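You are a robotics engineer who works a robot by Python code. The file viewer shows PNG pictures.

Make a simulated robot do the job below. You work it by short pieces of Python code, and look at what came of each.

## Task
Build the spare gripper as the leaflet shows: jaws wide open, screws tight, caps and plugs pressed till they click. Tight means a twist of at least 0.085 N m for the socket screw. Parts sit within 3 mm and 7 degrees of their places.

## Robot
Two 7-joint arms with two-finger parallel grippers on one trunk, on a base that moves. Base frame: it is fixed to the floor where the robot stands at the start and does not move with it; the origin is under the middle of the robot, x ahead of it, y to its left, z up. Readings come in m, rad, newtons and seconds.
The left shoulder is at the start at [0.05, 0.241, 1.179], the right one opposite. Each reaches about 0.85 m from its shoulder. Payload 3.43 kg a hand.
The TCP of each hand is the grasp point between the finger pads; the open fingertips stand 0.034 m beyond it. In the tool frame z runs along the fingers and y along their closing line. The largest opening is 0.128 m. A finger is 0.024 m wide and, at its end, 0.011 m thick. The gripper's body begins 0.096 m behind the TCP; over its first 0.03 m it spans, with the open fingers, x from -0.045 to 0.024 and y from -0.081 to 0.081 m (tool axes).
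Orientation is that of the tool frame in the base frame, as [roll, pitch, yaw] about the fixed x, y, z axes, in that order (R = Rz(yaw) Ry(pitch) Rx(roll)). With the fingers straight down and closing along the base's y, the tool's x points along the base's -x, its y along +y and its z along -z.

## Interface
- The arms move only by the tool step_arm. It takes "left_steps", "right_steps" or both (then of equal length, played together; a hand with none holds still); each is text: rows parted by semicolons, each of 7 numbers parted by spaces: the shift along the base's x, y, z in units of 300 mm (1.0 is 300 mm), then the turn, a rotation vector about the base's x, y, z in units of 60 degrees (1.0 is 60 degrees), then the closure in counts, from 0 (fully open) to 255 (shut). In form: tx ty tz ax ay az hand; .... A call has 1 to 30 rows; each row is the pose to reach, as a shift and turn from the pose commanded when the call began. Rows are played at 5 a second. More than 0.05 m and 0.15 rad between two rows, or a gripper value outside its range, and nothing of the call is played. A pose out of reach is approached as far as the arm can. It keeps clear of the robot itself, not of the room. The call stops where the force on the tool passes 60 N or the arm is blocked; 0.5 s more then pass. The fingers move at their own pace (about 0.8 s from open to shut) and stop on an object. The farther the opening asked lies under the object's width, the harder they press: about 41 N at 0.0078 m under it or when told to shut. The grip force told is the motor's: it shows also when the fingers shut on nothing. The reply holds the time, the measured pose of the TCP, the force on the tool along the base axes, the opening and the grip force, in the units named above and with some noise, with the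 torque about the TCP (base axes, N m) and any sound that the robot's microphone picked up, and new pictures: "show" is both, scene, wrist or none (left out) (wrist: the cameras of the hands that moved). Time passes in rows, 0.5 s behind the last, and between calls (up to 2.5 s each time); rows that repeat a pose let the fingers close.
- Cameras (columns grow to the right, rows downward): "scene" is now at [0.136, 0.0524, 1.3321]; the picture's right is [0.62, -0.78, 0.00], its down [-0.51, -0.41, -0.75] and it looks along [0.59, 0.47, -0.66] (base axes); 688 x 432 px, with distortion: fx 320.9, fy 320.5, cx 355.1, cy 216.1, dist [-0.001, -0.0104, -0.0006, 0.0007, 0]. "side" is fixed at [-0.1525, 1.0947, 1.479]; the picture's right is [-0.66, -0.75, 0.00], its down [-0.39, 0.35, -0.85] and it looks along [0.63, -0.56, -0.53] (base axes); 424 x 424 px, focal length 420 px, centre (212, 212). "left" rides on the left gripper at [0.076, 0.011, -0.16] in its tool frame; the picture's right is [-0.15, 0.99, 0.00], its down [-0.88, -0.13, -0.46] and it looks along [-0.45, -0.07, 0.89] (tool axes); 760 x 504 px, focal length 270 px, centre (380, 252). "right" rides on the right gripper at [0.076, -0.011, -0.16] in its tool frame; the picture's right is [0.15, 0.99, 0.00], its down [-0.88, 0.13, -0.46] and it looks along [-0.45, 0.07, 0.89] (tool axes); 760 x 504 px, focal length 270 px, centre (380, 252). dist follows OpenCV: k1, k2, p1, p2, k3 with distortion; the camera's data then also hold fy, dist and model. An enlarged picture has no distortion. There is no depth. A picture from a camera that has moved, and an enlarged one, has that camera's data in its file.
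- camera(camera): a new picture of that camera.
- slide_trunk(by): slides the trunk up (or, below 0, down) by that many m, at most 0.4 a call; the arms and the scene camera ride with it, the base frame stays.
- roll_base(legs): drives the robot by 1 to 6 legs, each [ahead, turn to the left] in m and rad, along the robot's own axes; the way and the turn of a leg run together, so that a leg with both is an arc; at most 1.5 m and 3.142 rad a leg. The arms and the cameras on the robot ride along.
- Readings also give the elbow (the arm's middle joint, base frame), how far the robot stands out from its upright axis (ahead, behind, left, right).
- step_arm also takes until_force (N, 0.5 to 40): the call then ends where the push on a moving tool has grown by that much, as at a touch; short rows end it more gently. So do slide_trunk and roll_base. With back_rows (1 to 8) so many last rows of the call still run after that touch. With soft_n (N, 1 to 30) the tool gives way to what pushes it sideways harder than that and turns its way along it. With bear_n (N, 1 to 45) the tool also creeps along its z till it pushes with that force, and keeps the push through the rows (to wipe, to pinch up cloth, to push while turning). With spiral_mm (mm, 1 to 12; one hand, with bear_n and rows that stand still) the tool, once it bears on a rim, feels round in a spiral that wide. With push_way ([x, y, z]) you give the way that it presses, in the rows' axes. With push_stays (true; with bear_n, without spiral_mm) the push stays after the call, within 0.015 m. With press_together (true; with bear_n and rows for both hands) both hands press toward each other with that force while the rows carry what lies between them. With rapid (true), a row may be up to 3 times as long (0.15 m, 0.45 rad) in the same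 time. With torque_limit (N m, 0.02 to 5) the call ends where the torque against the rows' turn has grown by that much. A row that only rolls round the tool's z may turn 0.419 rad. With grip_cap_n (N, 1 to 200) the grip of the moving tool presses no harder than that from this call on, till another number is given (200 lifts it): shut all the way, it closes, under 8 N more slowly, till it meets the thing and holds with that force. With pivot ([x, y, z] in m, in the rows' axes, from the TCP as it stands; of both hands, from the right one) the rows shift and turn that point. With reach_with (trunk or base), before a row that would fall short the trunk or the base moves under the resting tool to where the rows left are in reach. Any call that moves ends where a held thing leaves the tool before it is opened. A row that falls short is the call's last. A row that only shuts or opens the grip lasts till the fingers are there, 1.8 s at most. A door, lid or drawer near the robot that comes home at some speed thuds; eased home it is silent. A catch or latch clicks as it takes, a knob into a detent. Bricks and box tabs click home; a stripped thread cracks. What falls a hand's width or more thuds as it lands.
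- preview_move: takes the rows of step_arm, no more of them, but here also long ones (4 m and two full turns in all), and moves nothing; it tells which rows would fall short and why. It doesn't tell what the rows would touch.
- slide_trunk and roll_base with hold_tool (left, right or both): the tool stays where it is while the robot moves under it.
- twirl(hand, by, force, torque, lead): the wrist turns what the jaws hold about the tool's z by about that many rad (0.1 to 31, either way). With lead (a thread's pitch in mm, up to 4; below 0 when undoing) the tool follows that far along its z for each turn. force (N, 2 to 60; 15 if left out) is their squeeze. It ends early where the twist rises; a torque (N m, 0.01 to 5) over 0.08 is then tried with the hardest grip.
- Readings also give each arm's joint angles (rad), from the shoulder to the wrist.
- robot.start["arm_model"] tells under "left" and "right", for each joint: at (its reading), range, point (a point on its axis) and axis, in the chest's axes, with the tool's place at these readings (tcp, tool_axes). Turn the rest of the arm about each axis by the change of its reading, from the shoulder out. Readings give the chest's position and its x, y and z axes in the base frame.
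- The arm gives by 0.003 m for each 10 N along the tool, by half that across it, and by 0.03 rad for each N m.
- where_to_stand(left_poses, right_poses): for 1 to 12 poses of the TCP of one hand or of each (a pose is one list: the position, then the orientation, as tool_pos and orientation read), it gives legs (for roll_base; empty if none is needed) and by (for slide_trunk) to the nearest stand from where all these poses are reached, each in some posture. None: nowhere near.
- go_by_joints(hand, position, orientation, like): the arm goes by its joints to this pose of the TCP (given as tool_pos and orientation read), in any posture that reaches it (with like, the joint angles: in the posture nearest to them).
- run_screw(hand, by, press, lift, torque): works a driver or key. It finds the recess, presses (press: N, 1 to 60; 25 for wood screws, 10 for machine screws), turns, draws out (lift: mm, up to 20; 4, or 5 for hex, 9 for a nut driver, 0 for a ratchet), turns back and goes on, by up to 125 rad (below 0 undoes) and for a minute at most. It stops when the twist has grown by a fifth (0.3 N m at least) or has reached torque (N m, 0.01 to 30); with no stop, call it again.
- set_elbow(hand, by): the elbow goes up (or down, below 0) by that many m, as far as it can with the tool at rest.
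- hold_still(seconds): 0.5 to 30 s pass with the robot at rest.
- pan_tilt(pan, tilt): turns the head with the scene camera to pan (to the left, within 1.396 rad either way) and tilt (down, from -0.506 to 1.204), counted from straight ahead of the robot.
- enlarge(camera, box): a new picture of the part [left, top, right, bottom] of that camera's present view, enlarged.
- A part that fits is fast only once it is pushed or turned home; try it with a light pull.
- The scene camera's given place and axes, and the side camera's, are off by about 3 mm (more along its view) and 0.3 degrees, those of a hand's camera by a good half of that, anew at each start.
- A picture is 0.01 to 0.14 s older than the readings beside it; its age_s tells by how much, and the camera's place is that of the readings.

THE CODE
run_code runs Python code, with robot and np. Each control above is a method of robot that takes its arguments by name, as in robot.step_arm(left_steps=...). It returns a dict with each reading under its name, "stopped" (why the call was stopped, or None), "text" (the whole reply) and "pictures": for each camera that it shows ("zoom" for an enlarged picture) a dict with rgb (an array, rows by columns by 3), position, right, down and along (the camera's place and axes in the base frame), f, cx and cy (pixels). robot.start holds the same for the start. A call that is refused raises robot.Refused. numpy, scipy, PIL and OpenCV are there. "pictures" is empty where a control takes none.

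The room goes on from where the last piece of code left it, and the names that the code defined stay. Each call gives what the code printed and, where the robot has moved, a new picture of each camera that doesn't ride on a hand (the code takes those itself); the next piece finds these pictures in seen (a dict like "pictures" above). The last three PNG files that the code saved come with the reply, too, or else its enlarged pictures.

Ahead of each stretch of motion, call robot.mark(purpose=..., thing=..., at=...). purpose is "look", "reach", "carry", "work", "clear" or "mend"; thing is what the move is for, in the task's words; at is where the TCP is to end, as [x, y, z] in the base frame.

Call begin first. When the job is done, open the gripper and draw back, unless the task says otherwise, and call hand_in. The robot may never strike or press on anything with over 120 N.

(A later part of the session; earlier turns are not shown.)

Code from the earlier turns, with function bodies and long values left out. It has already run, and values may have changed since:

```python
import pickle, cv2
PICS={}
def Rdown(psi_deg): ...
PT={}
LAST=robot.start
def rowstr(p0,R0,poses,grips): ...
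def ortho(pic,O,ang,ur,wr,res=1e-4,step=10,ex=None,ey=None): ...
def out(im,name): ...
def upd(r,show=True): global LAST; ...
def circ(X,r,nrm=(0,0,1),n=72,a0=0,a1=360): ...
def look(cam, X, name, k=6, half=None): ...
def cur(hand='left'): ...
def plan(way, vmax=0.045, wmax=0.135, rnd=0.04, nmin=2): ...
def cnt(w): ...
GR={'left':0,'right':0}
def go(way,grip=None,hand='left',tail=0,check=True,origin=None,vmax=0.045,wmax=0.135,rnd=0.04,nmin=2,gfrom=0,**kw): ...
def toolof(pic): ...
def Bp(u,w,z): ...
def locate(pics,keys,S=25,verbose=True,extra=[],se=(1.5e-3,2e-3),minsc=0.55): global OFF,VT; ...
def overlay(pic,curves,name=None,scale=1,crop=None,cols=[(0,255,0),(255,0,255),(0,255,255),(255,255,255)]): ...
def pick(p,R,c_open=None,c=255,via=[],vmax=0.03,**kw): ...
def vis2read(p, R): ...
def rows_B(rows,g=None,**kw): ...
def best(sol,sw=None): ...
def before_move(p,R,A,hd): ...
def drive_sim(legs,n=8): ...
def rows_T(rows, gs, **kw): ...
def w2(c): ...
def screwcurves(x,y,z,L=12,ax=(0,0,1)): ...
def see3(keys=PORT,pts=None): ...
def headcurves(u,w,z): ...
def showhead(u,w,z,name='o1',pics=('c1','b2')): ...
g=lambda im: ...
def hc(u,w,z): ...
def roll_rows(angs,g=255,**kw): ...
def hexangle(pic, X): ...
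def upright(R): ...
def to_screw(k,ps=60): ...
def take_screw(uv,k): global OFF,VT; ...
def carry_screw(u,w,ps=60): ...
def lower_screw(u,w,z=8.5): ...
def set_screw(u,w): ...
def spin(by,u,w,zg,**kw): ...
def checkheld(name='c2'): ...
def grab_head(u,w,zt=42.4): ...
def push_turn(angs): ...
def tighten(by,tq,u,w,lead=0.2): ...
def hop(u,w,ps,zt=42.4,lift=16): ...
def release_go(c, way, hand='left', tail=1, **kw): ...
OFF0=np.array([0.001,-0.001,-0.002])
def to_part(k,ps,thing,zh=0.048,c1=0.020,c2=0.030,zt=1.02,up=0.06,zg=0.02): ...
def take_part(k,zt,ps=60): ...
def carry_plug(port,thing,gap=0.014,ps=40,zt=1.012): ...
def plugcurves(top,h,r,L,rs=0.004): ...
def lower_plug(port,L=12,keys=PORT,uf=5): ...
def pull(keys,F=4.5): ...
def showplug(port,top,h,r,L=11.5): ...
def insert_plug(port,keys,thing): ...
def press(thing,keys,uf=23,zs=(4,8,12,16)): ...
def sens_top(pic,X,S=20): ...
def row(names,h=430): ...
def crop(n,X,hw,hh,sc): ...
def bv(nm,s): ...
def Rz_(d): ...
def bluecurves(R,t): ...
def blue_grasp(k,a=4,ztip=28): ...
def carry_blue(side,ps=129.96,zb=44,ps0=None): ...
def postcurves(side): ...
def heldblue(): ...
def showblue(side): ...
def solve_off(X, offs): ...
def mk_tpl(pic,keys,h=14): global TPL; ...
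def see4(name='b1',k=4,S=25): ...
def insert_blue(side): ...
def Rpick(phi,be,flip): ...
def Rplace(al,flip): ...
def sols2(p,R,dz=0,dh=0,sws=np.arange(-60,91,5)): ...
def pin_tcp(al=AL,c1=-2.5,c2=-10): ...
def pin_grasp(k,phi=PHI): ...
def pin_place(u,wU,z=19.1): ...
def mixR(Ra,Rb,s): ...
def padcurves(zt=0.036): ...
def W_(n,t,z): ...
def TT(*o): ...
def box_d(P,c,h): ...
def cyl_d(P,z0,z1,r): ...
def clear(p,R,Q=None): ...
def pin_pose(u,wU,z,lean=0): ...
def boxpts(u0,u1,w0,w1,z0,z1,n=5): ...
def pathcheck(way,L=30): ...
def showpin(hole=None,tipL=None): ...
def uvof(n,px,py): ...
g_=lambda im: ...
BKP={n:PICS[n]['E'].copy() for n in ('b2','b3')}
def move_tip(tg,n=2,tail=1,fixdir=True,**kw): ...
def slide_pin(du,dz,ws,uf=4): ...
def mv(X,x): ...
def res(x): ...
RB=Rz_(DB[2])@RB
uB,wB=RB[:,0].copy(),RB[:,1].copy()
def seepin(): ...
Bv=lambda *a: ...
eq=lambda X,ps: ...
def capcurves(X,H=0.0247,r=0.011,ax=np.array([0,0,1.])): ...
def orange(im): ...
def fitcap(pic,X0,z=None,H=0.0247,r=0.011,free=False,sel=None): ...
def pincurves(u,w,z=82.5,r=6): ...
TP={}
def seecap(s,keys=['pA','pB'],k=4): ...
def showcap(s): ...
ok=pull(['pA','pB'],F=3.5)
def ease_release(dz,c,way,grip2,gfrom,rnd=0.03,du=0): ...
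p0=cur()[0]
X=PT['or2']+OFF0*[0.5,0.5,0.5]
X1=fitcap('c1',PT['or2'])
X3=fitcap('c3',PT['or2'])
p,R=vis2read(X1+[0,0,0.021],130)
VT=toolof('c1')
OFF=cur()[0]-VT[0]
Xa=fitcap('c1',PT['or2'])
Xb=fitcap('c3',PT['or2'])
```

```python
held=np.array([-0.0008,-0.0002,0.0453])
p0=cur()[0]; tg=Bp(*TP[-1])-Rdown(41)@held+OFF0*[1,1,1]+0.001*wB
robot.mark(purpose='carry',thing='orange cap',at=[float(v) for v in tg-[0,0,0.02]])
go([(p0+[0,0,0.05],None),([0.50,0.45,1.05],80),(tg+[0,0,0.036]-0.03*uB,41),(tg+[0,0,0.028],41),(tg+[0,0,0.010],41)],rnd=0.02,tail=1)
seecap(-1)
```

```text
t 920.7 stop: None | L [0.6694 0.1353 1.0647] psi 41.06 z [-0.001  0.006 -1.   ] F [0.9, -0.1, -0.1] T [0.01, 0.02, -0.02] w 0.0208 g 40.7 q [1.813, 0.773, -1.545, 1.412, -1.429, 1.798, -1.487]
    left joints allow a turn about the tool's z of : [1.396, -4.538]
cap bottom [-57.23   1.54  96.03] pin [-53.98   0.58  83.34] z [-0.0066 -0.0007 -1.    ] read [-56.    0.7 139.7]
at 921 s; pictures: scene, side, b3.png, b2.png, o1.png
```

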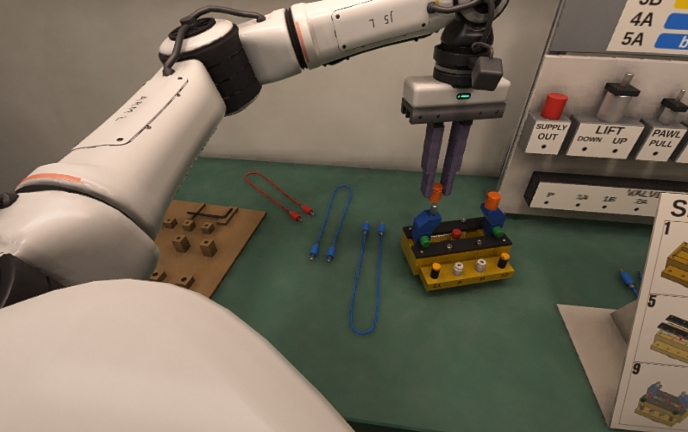

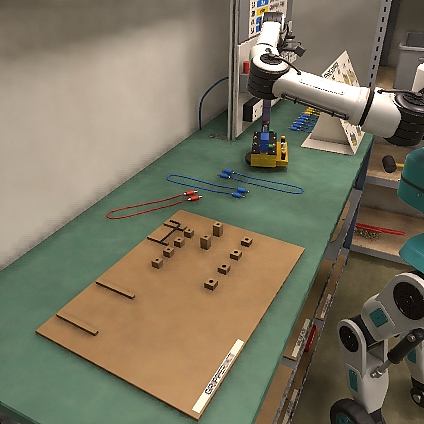

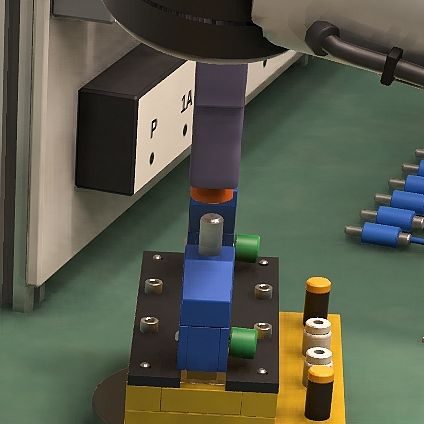

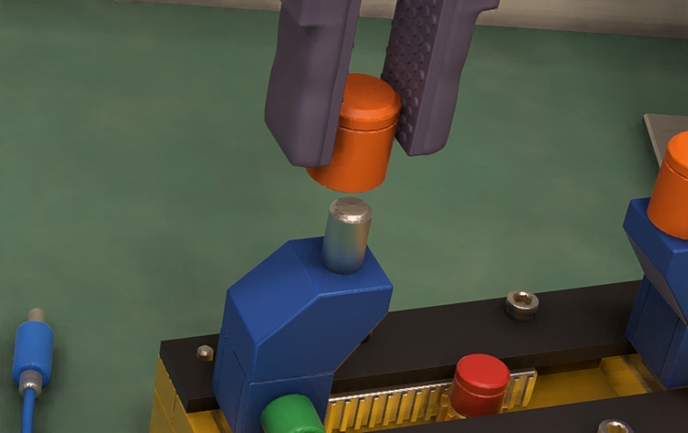

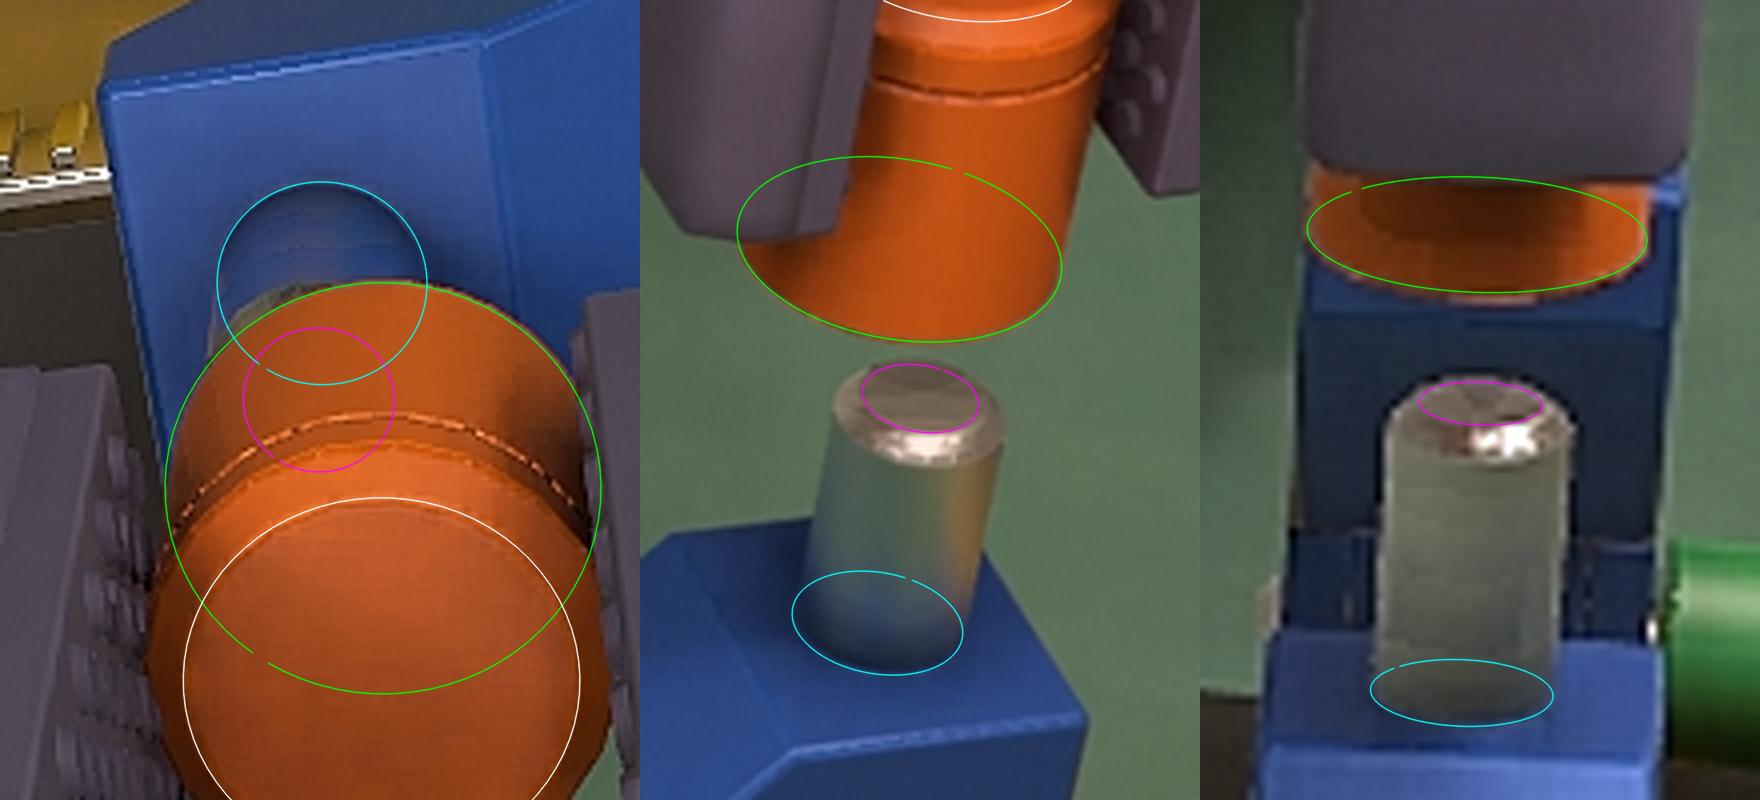

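```python
dl=np.array([3.0,-0.9,-9.8])
rows_B([dl*[1,1,0.6],dl,dl]); seecap(-1)
```

```text
t 921.5 stop: None | L [0.6719 0.1295 1.0538] psi 41.00 z [-0.004  0.006 -1.   ] F [0.4, -0.2, -0.5] T [-0.02, -0.04, 0.0] w 0.0208 g 40.9 q [1.792, 0.766, -1.55, 1.412, -1.44, 1.775, -1.482]
    left joints allow a turn about the tool's z of : [1.396, -4.538]
cap bottom [-53.01   0.06  84.04] pin [-53.98   0.58  83.34] z [-0.0067 -0.0005 -1.    ] read [-49.9  -1.2 128.8]
at 922 s; pictures: scene, side, b3.png, b2.png, o1.png
```

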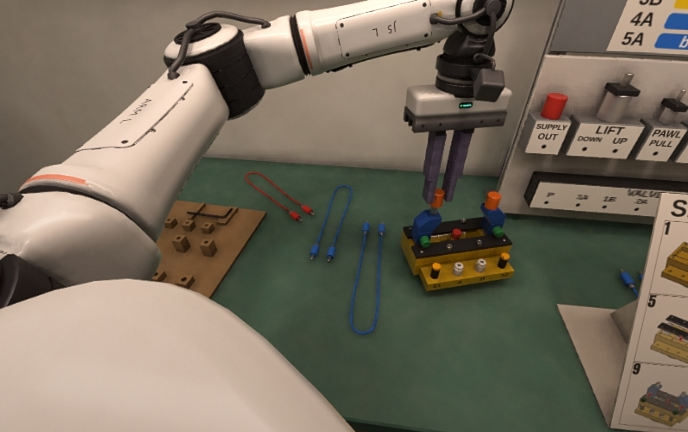

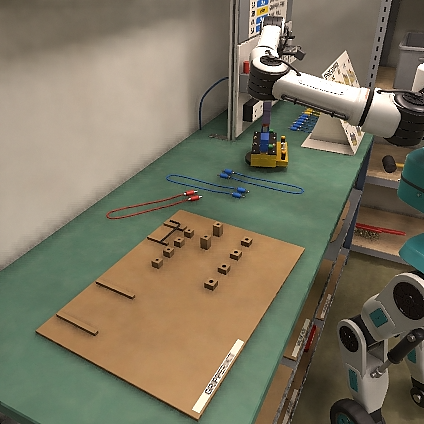

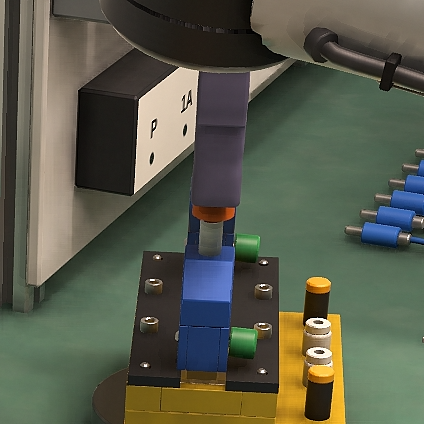

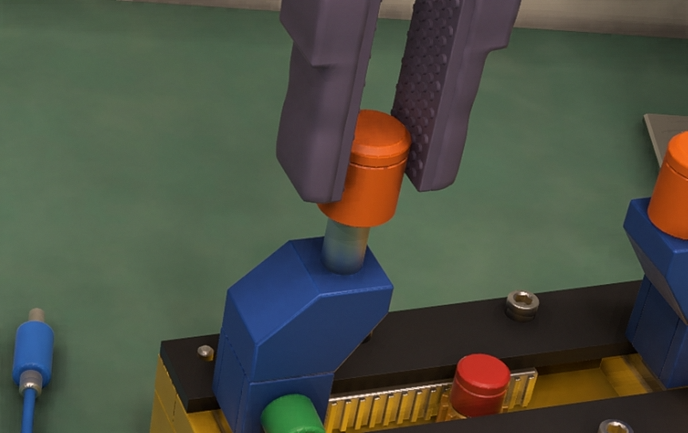

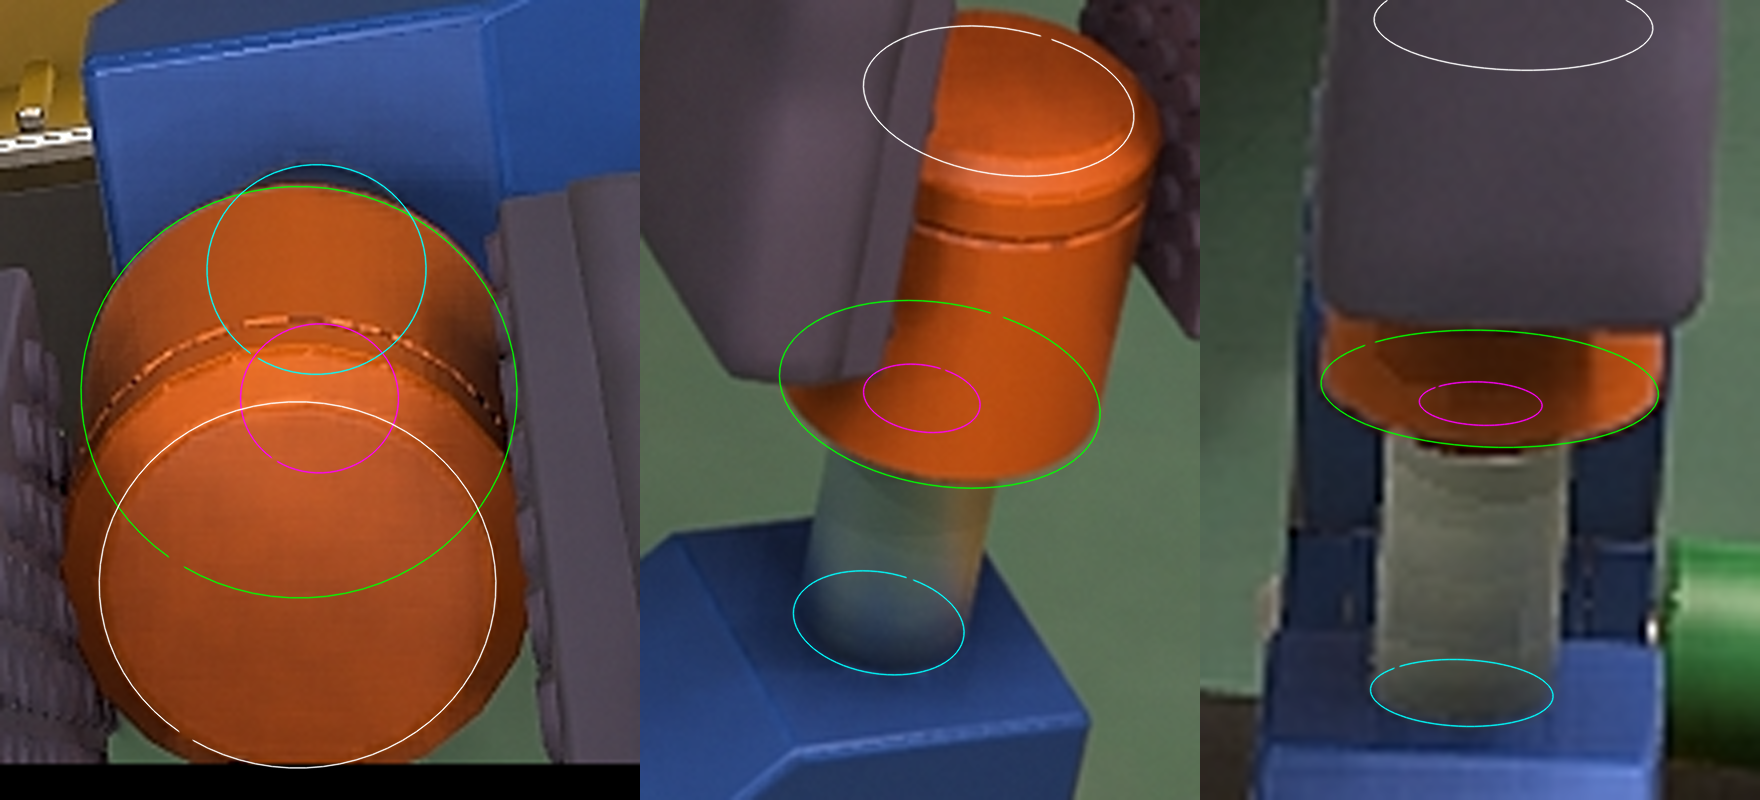

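```python
robot.mark(purpose='work',thing='orange cap',at=[float(v) for v in cur()[0]-[0,0,0.021]])
rows_B([(-1.0,0.5,0)]+[(-1.0,0.5-0.3*z/20,-z) for z in (1.5,4,8,13,18,22,26,29)],until_force=9); seecap(-1); print(RB.T@np.array(LAST['left_force']))
```

```text
t 923.2 stop: stopped in row 6 (left hand): the force on the tool changed by as much as was asked; the commanded pose now lies on the row's line, as far along as the tool got | L [0.672  0.1314 1.048 ] psi 40.94 z [-0.002  0.004 -1.   ] F [0.7, -1.1, 0.2] T [-0.02, 0.0, -0.01] w 0.0208 g 41.2 q [1.784, 0.775, -1.546, 1.422, -1.445, 1.768, -1.482]
    left joints allow a turn about the tool's z of : [1.396, -4.538]
    stopped in row 6 (left hand) : the force on the tool changed by as much as was asked; the commanded pose now lies on the row's line, as far along as the tool got
cap bottom [-53.96   0.91  80.51] pin [-53.98   0.58  83.34] z [-0.0053 -0.002  -1.    ] read [-51.3   0.1 123. ]
[ 1.2902 -0.1883  0.2   ]
at 923 s; pictures: scene, side, b3.png, b2.png, o1.png
```

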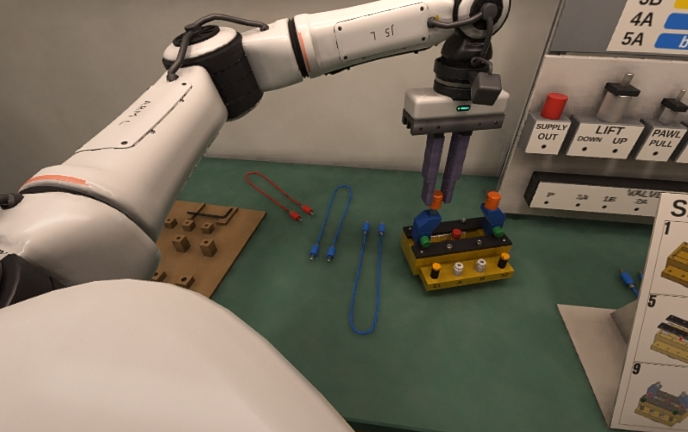

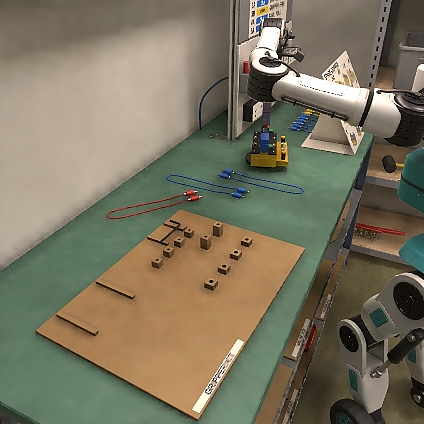

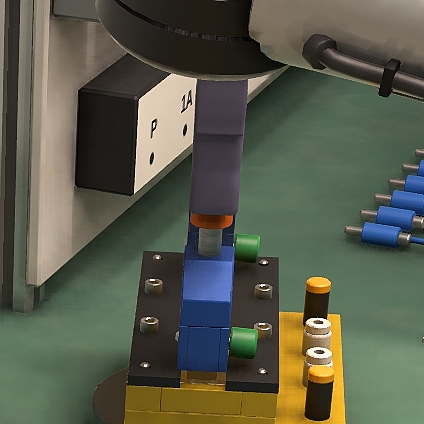

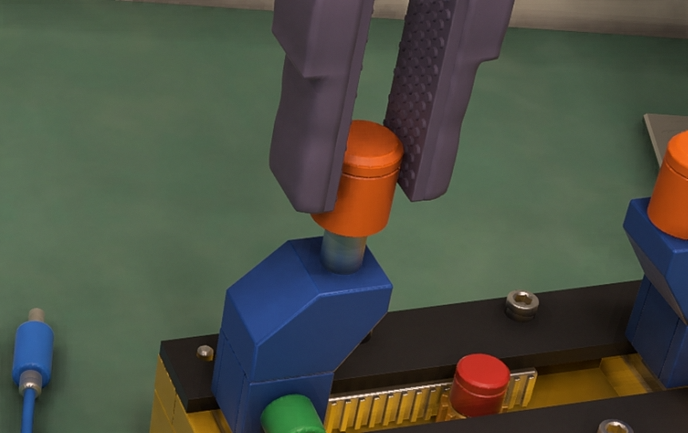

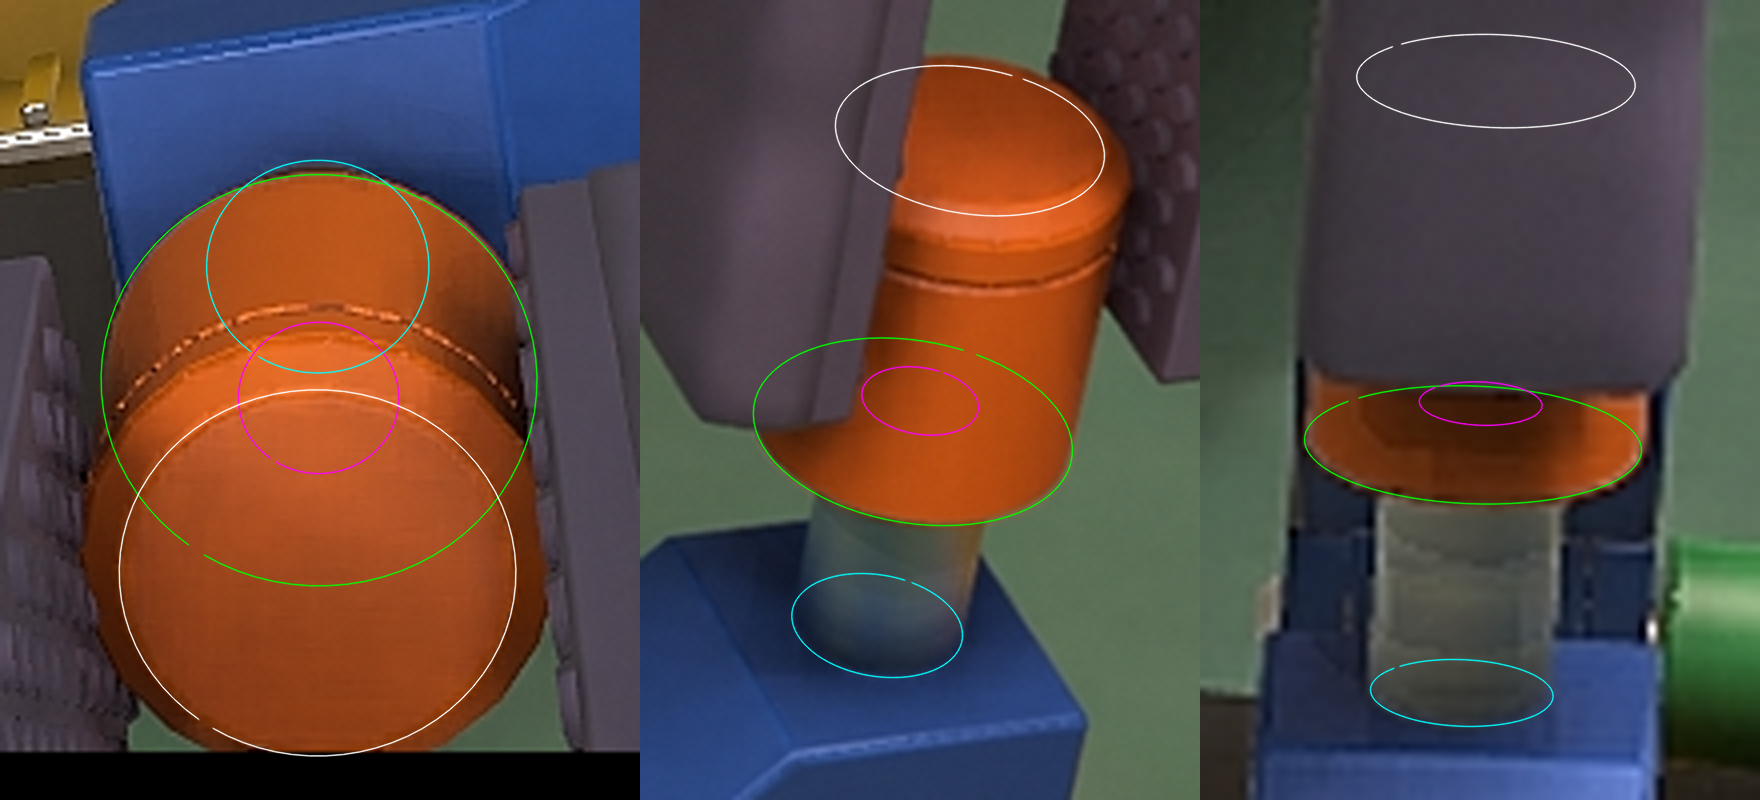

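```python
rows_B([(0.3,-0.4,-z) for z in (1,3,6,10,14,18,22,25)],until_force=10); seecap(-1); print(RB.T@np.array(LAST['left_force']))
```

```text
t 925.4 stop: stopped in row 8 (left hand): the force on the tool changed by as much as was asked; the commanded pose now lies on the row's line, as far along as the tool got | L [0.6708 0.1316 1.0316] psi 41.17 z [ 0.006  0.001 -1.   ] F [0.0, 1.1, 3.0] T [0.02, 0.03, 0.01] w 0.0208 g 41.3 q [1.754, 0.787, -1.552, 1.45, -1.466, 1.733, -1.47]
    left joints allow a turn about the tool's z of : [1.396, -4.538]
    heard : snap
    stopped in row 8 (left hand) : the force on the tool changed by as much as was asked; the commanded pose now lies on the row's line, as far along as the tool got
cap bottom [-53.72   0.37  63.82] pin [-53.98   0.58  83.34] z [ 0.0018  0.0035 -1.    ] read [-52.2  -0.7 106.6]
[-0.833   0.7184  3.    ]
at 925 s; pictures: scene, side, b3.png, b2.png, o1.png
```

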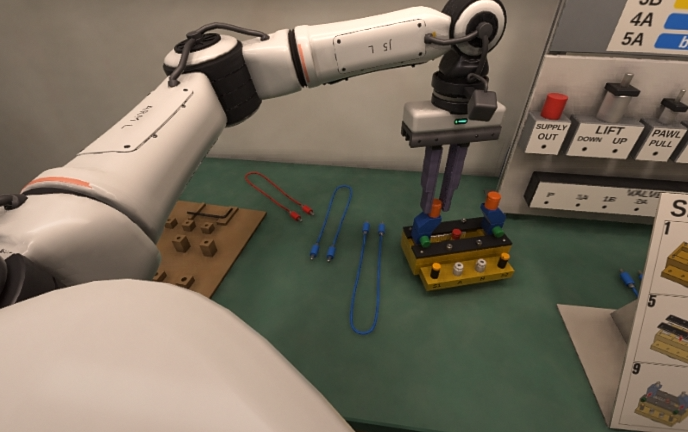

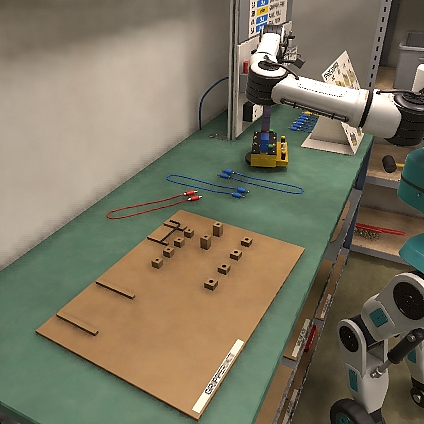

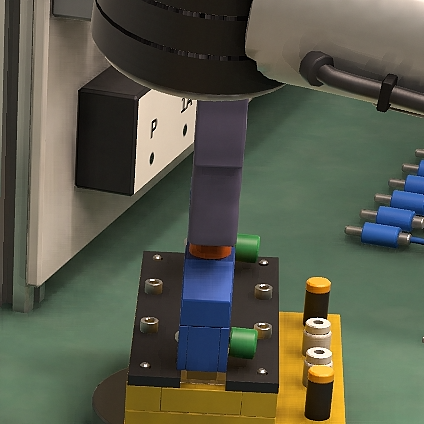

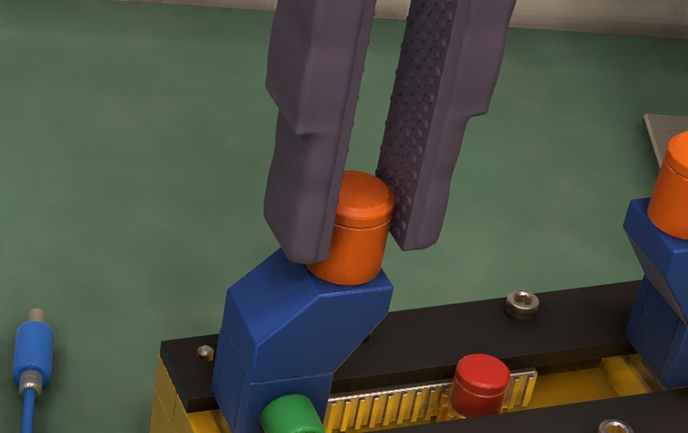

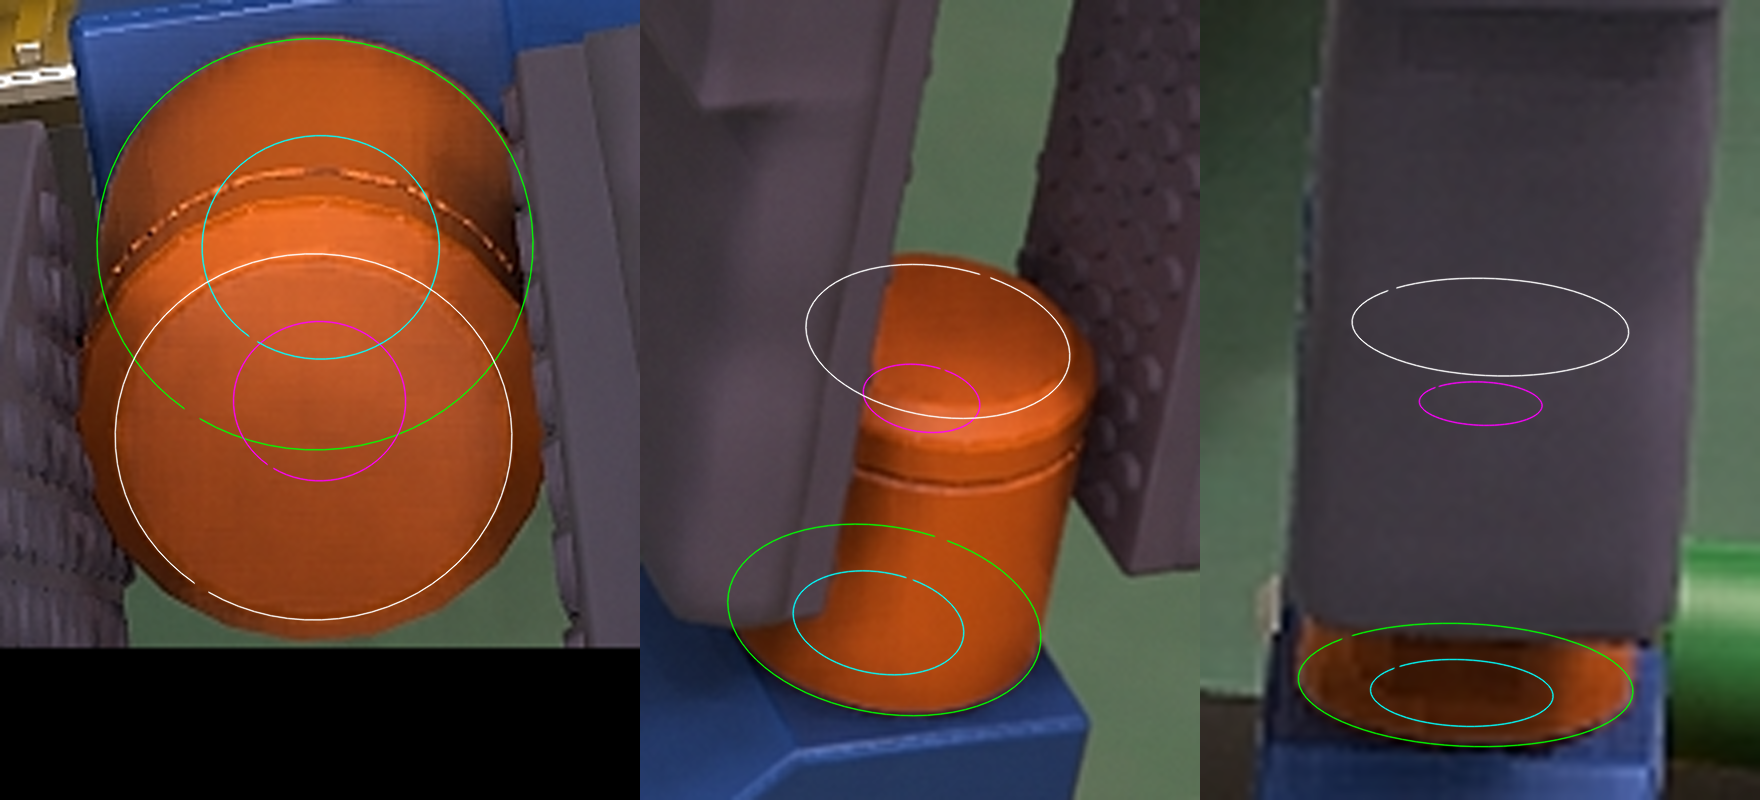

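```python
robot.mark(purpose='work',thing='orange cap',at=[float(v) for v in cur()[0]+[0,0,0.002]])
ok=pull(['pA','pB'],F=4.5); print(ok); seecap(-1)
```

```text
t 926.4 stop: None | L [0.6711 0.1313 1.0333] psi 41.00 z [-0.004  0.005 -1.   ] F [-0.8, -1.1, -5.1] T [-0.09, 0.0, -0.02] w 0.0208 g 40.7 q [1.758, 0.78, -1.55, 1.436, -1.459, 1.744, -1.477]
    left joints allow a turn about the tool's z of : [1.396, -4.538]
held at [-53.54   0.7   65.78] psi 40.84 z [-0.0084 -0.0017 -1.    ] read [-51.8  -0.6 108.3]
asked 4.5 rise 1.96 Fz -5.1 None
False
cap bottom [-53.54   0.7   65.79] pin [-53.98   0.58  83.34] z [-0.0084 -0.0017 -1.    ] read [-51.8  -0.6 108.3]
at 926 s; pictures: scene, side, b3.png, b2.png, o1.png
```

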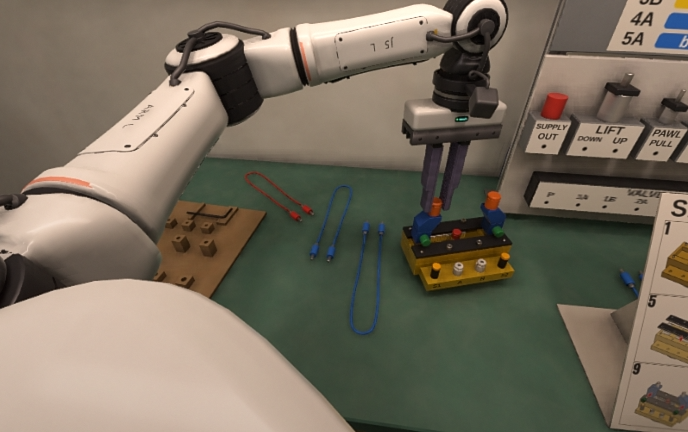

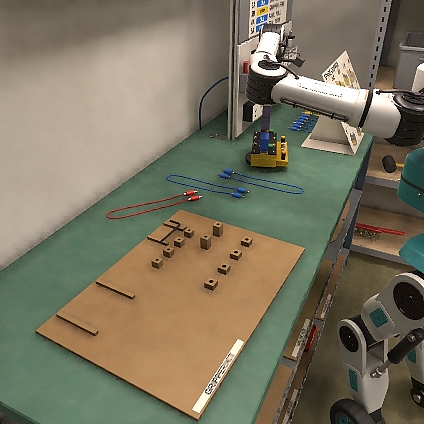

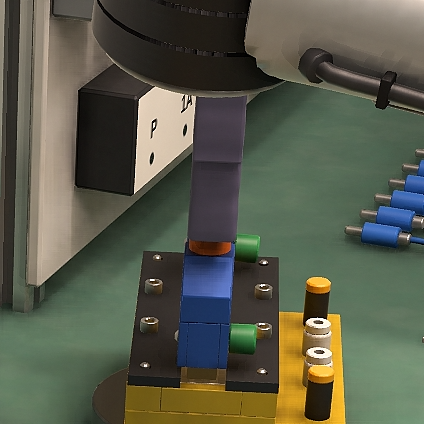

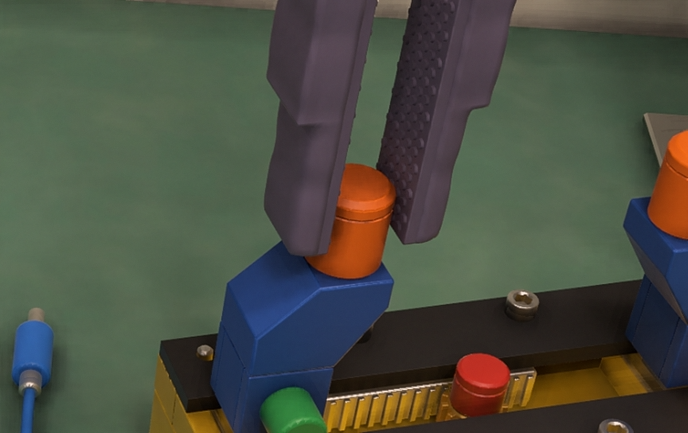

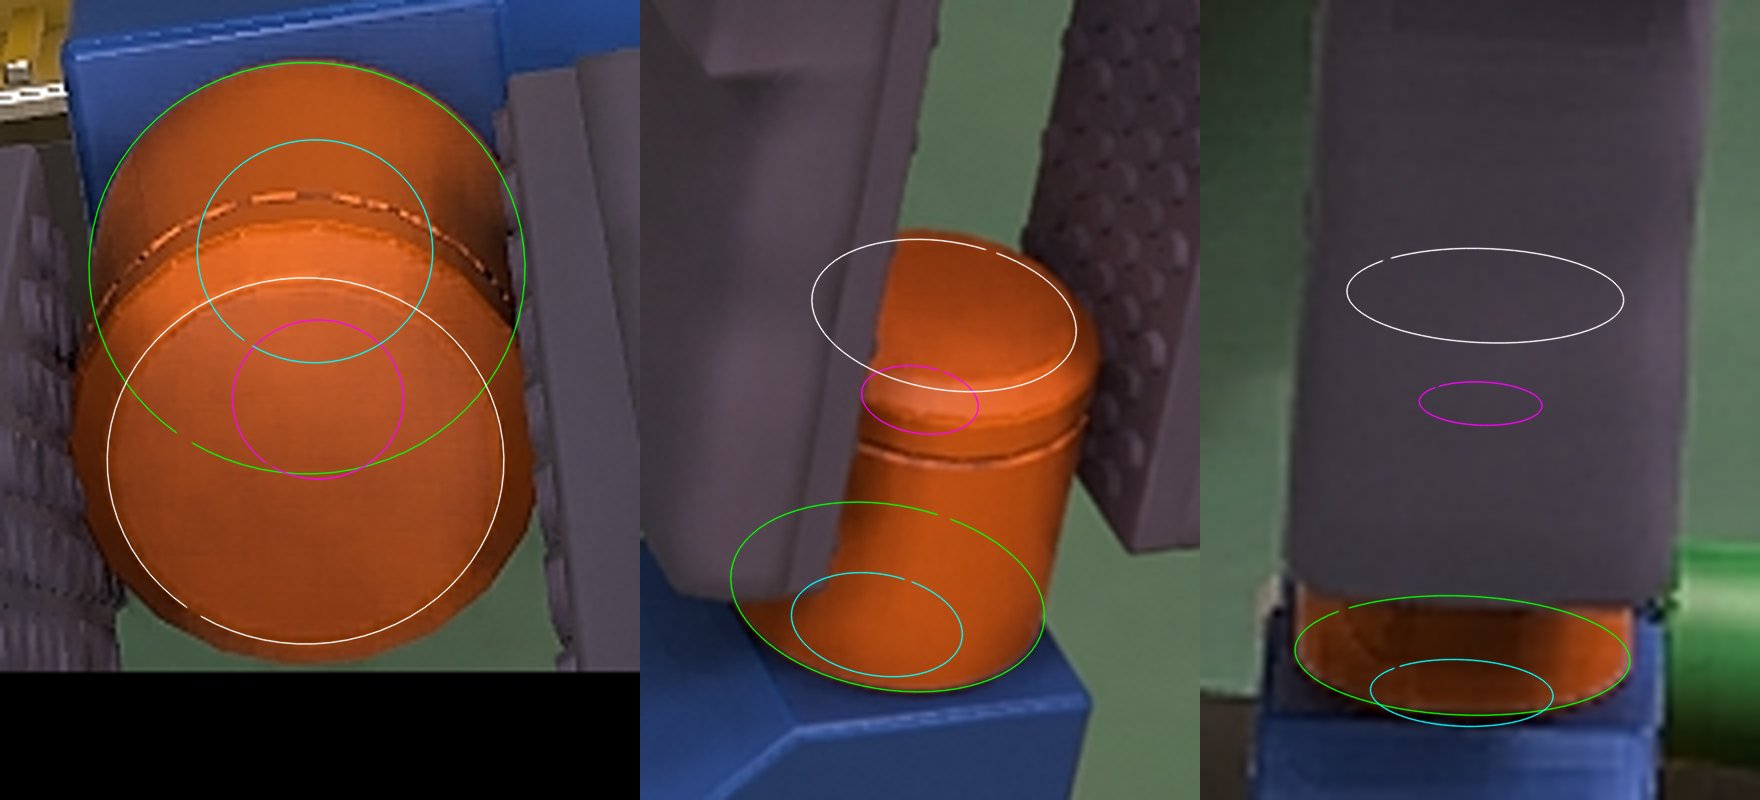

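```python
p0=cur()[0]; pe=Bp(-70,-95,200)
print({k:round(v*1000) for k,v in clear(pe,Rdown(41)).items()})
robot.mark(purpose='clear',thing='orange cap',at=[float(v) for v in pe])
ease_release(-0.0048,cnt(0.034),[(p0+[0,0,0.05],None),(pe,41)],cnt(0.08),1.2,rnd=0.025,du=-0.0007)
look('left',[Bp(-95,-60,0),Bp(95,-60,0),Bp(-95,40,0),Bp(95,40,0),Bp(-70,0,90),Bp(70,0,90)],'f1',k=4)
look('scene',[Bp(-90,-60,-20),Bp(90,-60,-20),Bp(-60,0,95),Bp(60,0,95),Bp(-95,30,0)],'f2',k=6); look('side',Bp(-30,0,40),'f3',k=6)
print([k for k in PICS])
```

```text
{'body': 171, 'flange': 228, 'wrist': 253, 'cam': 249}
t 928.8 stop: None | L [0.5904 0.0835 1.1277] psi 41.06 z [ 0.003  0.004 -1.   ] F [-0.4, -1.1, -0.1] T [0.0, -0.01, 0.01] w 0.0794 g 0.0 q [2.021, 0.719, -1.593, 1.618, -1.218, 1.827, -1.204]
    left joints allow a turn about the tool's z of : [1.745, -4.538]
['scene0', 'side0', 's_kit1', 's_body', 'h_body', 'h_kit0', 'scene1', 'leaf', 'leafA', 'leafB', 's_k1', 's_k2', 's_k3', 'right0', 'left0', 'l_base', 's_base', 'r_base', 'L0kit', 'S0kit', 'R0kit', 's_leaf', 's_panel', 'h_panel', 's_hand', 'H1body', 'H1kit', 'L1kit', 'L1', 'R1', 'H1', 'L2', 'L2kit', 'fA', 'fB', 'L2pin', 'L2rB', 'L2rA', 'a1', 'a2', 'L3', 'L3body', 'H3body', 'H3hand', 'b1', 'b2', 'b3', 'H4hand', 'S4hand', 'L5', 'c1', 'c2', 'L6', 'c3', 'L7kit', 'c4', 'L8kit', 'H8kit', 'h0', 's0', 'b0', 'v1', 'v2', 'v3', 'c5', 'k1', 'k2', 'k3', 'blue1L', 'blue1H', 'blue1S', 'blue2L', 'blue2H', 'blue2S', 'b4', 'p1', 'p2', 'B2', 'B3', 'f1', 'f2', 'f3']
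at 929 s; pictures: scene, side, f1.png, f2.png, f3.png
```

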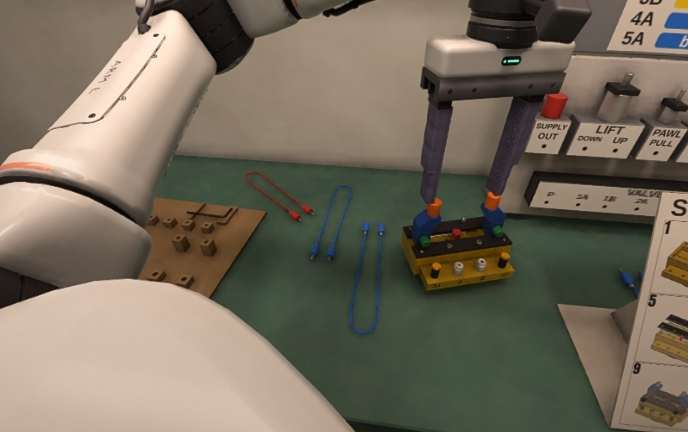

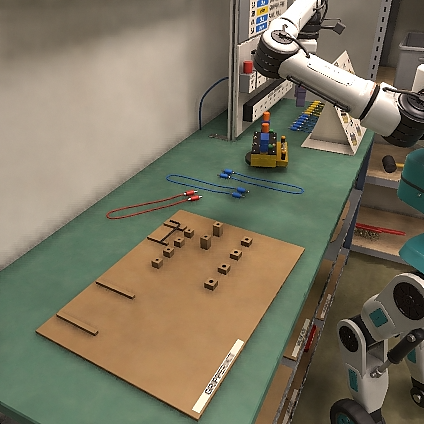

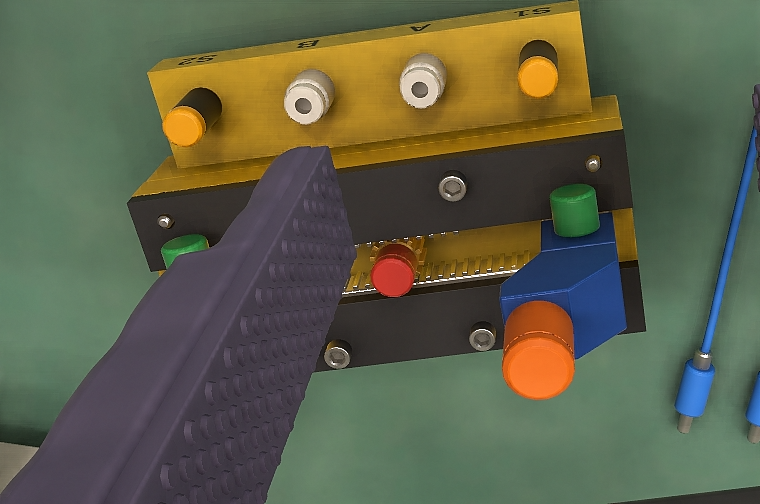

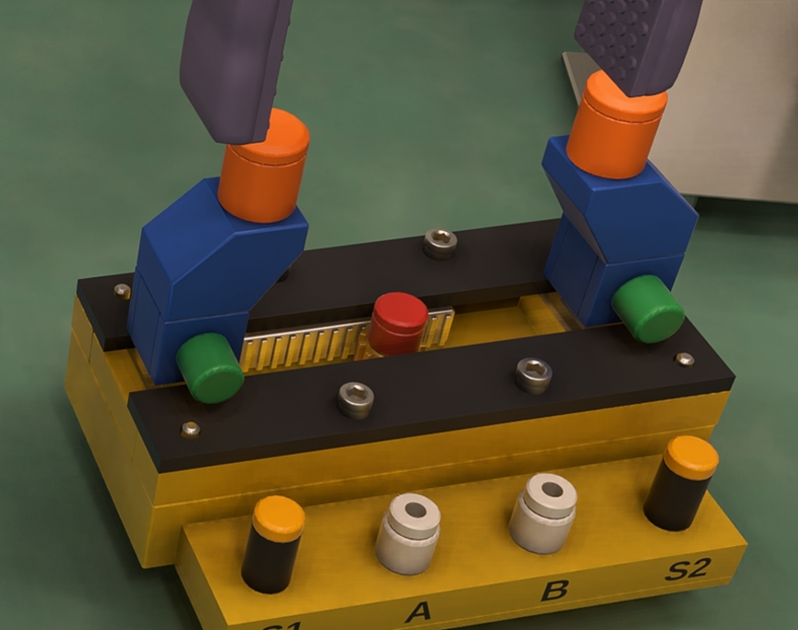

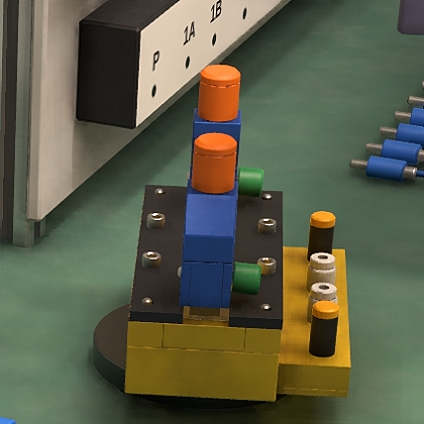

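```python
for n in ('leaf','leafA','leafB'): print(n,PICS[n]['rgb'].shape)
out(PICS['leaf']['rgb'],'o1')
PICS['f2']['E']=BKP['b2']; PICS['f3']['E']=BKP['b3']
def fin(s):
    u=s*69.3; return [circ(Bp(s*53.7,0.3,63.6),0.011),circ(Bp(s*53.7,0.3,88.5),0.009),circ(Bp(u,-12.5,20.4),0.0075,wB),circ(Bp(u,-25,20.4),0.0075,wB)]
a=overlay('f2',fin(-1)+fin(1),scale=2); b=overlay('f3',fin(-1)+fin(1),scale=3,crop=(Bp(-30,0,45),140,210))
out(np.hstack([a[:1260],b[:1260]]) if a.shape[0]>=1260 else np.hstack([np.pad(a,((0,1260-a.shape[0]),(0,0),(0,0))),b]),'o2')
locate('f1',['pA','pB'],S=25)
out(ortho('f1',Bp(0,0,7),np.degrees(np.arctan2(uB[1],uB[0])),(-100,100),(-45,45),res=1.2e-4),'o3')
```

```text
leaf (433, 688, 3)
leafA (433, 688, 3)
leafB (433, 688, 3)
locate left ['pA', 'pB'] rms 0.07 max 0.09 E [-0.2  0.6 -0.2 -0.4 -0.2 -0.3]
  tool [0.5884 0.085  1.1276] inB [-70.77 -93.5  202.61] psi 40.83 z [ 0.001   0.0033 -1.    ] OFF [ 2.  -1.5  0.1]
at 929 s; pictures: o1.png, o3.png
```

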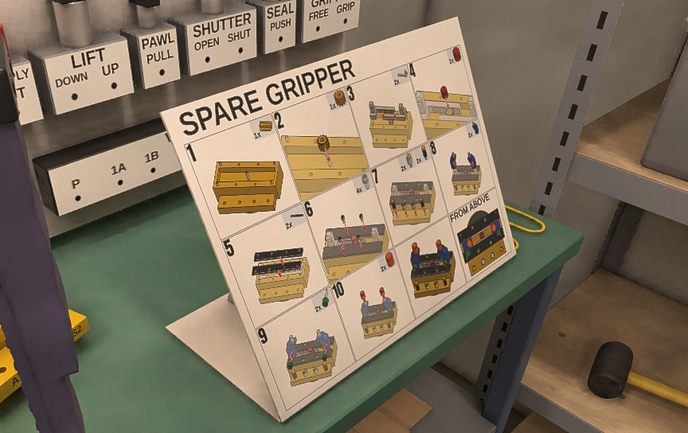

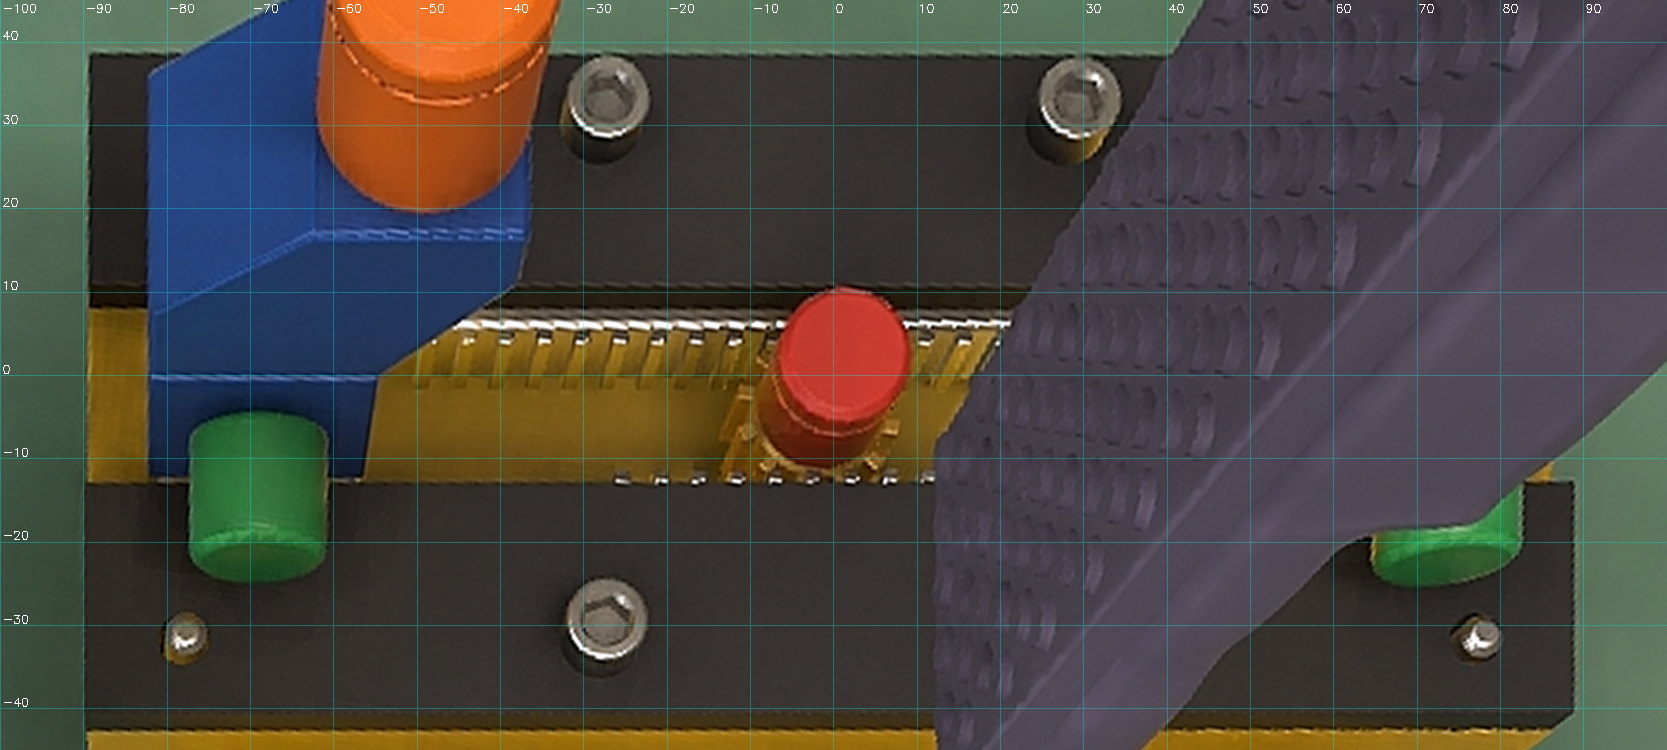

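View /o2.png

```text
The path /o2.png does not exist. Please provide a valid path.
```

```python
a=overlay('f2',fin(-1)+fin(1),scale=2); out(a,'q1')
out(cv2.resize(np.vstack([PICS['leafA']['rgb'],PICS['leafB']['rgb']]),None,fx=1.6,fy=1.6,interpolation=cv2.INTER_CUBIC),'q2')
out(overlay('f3',fin(-1)+fin(1),scale=4,crop=(Bp(-20,0,50),90,140)),'q3')
```

```text
at 929 s; pictures: q1.png, q2.png, q3.png
```

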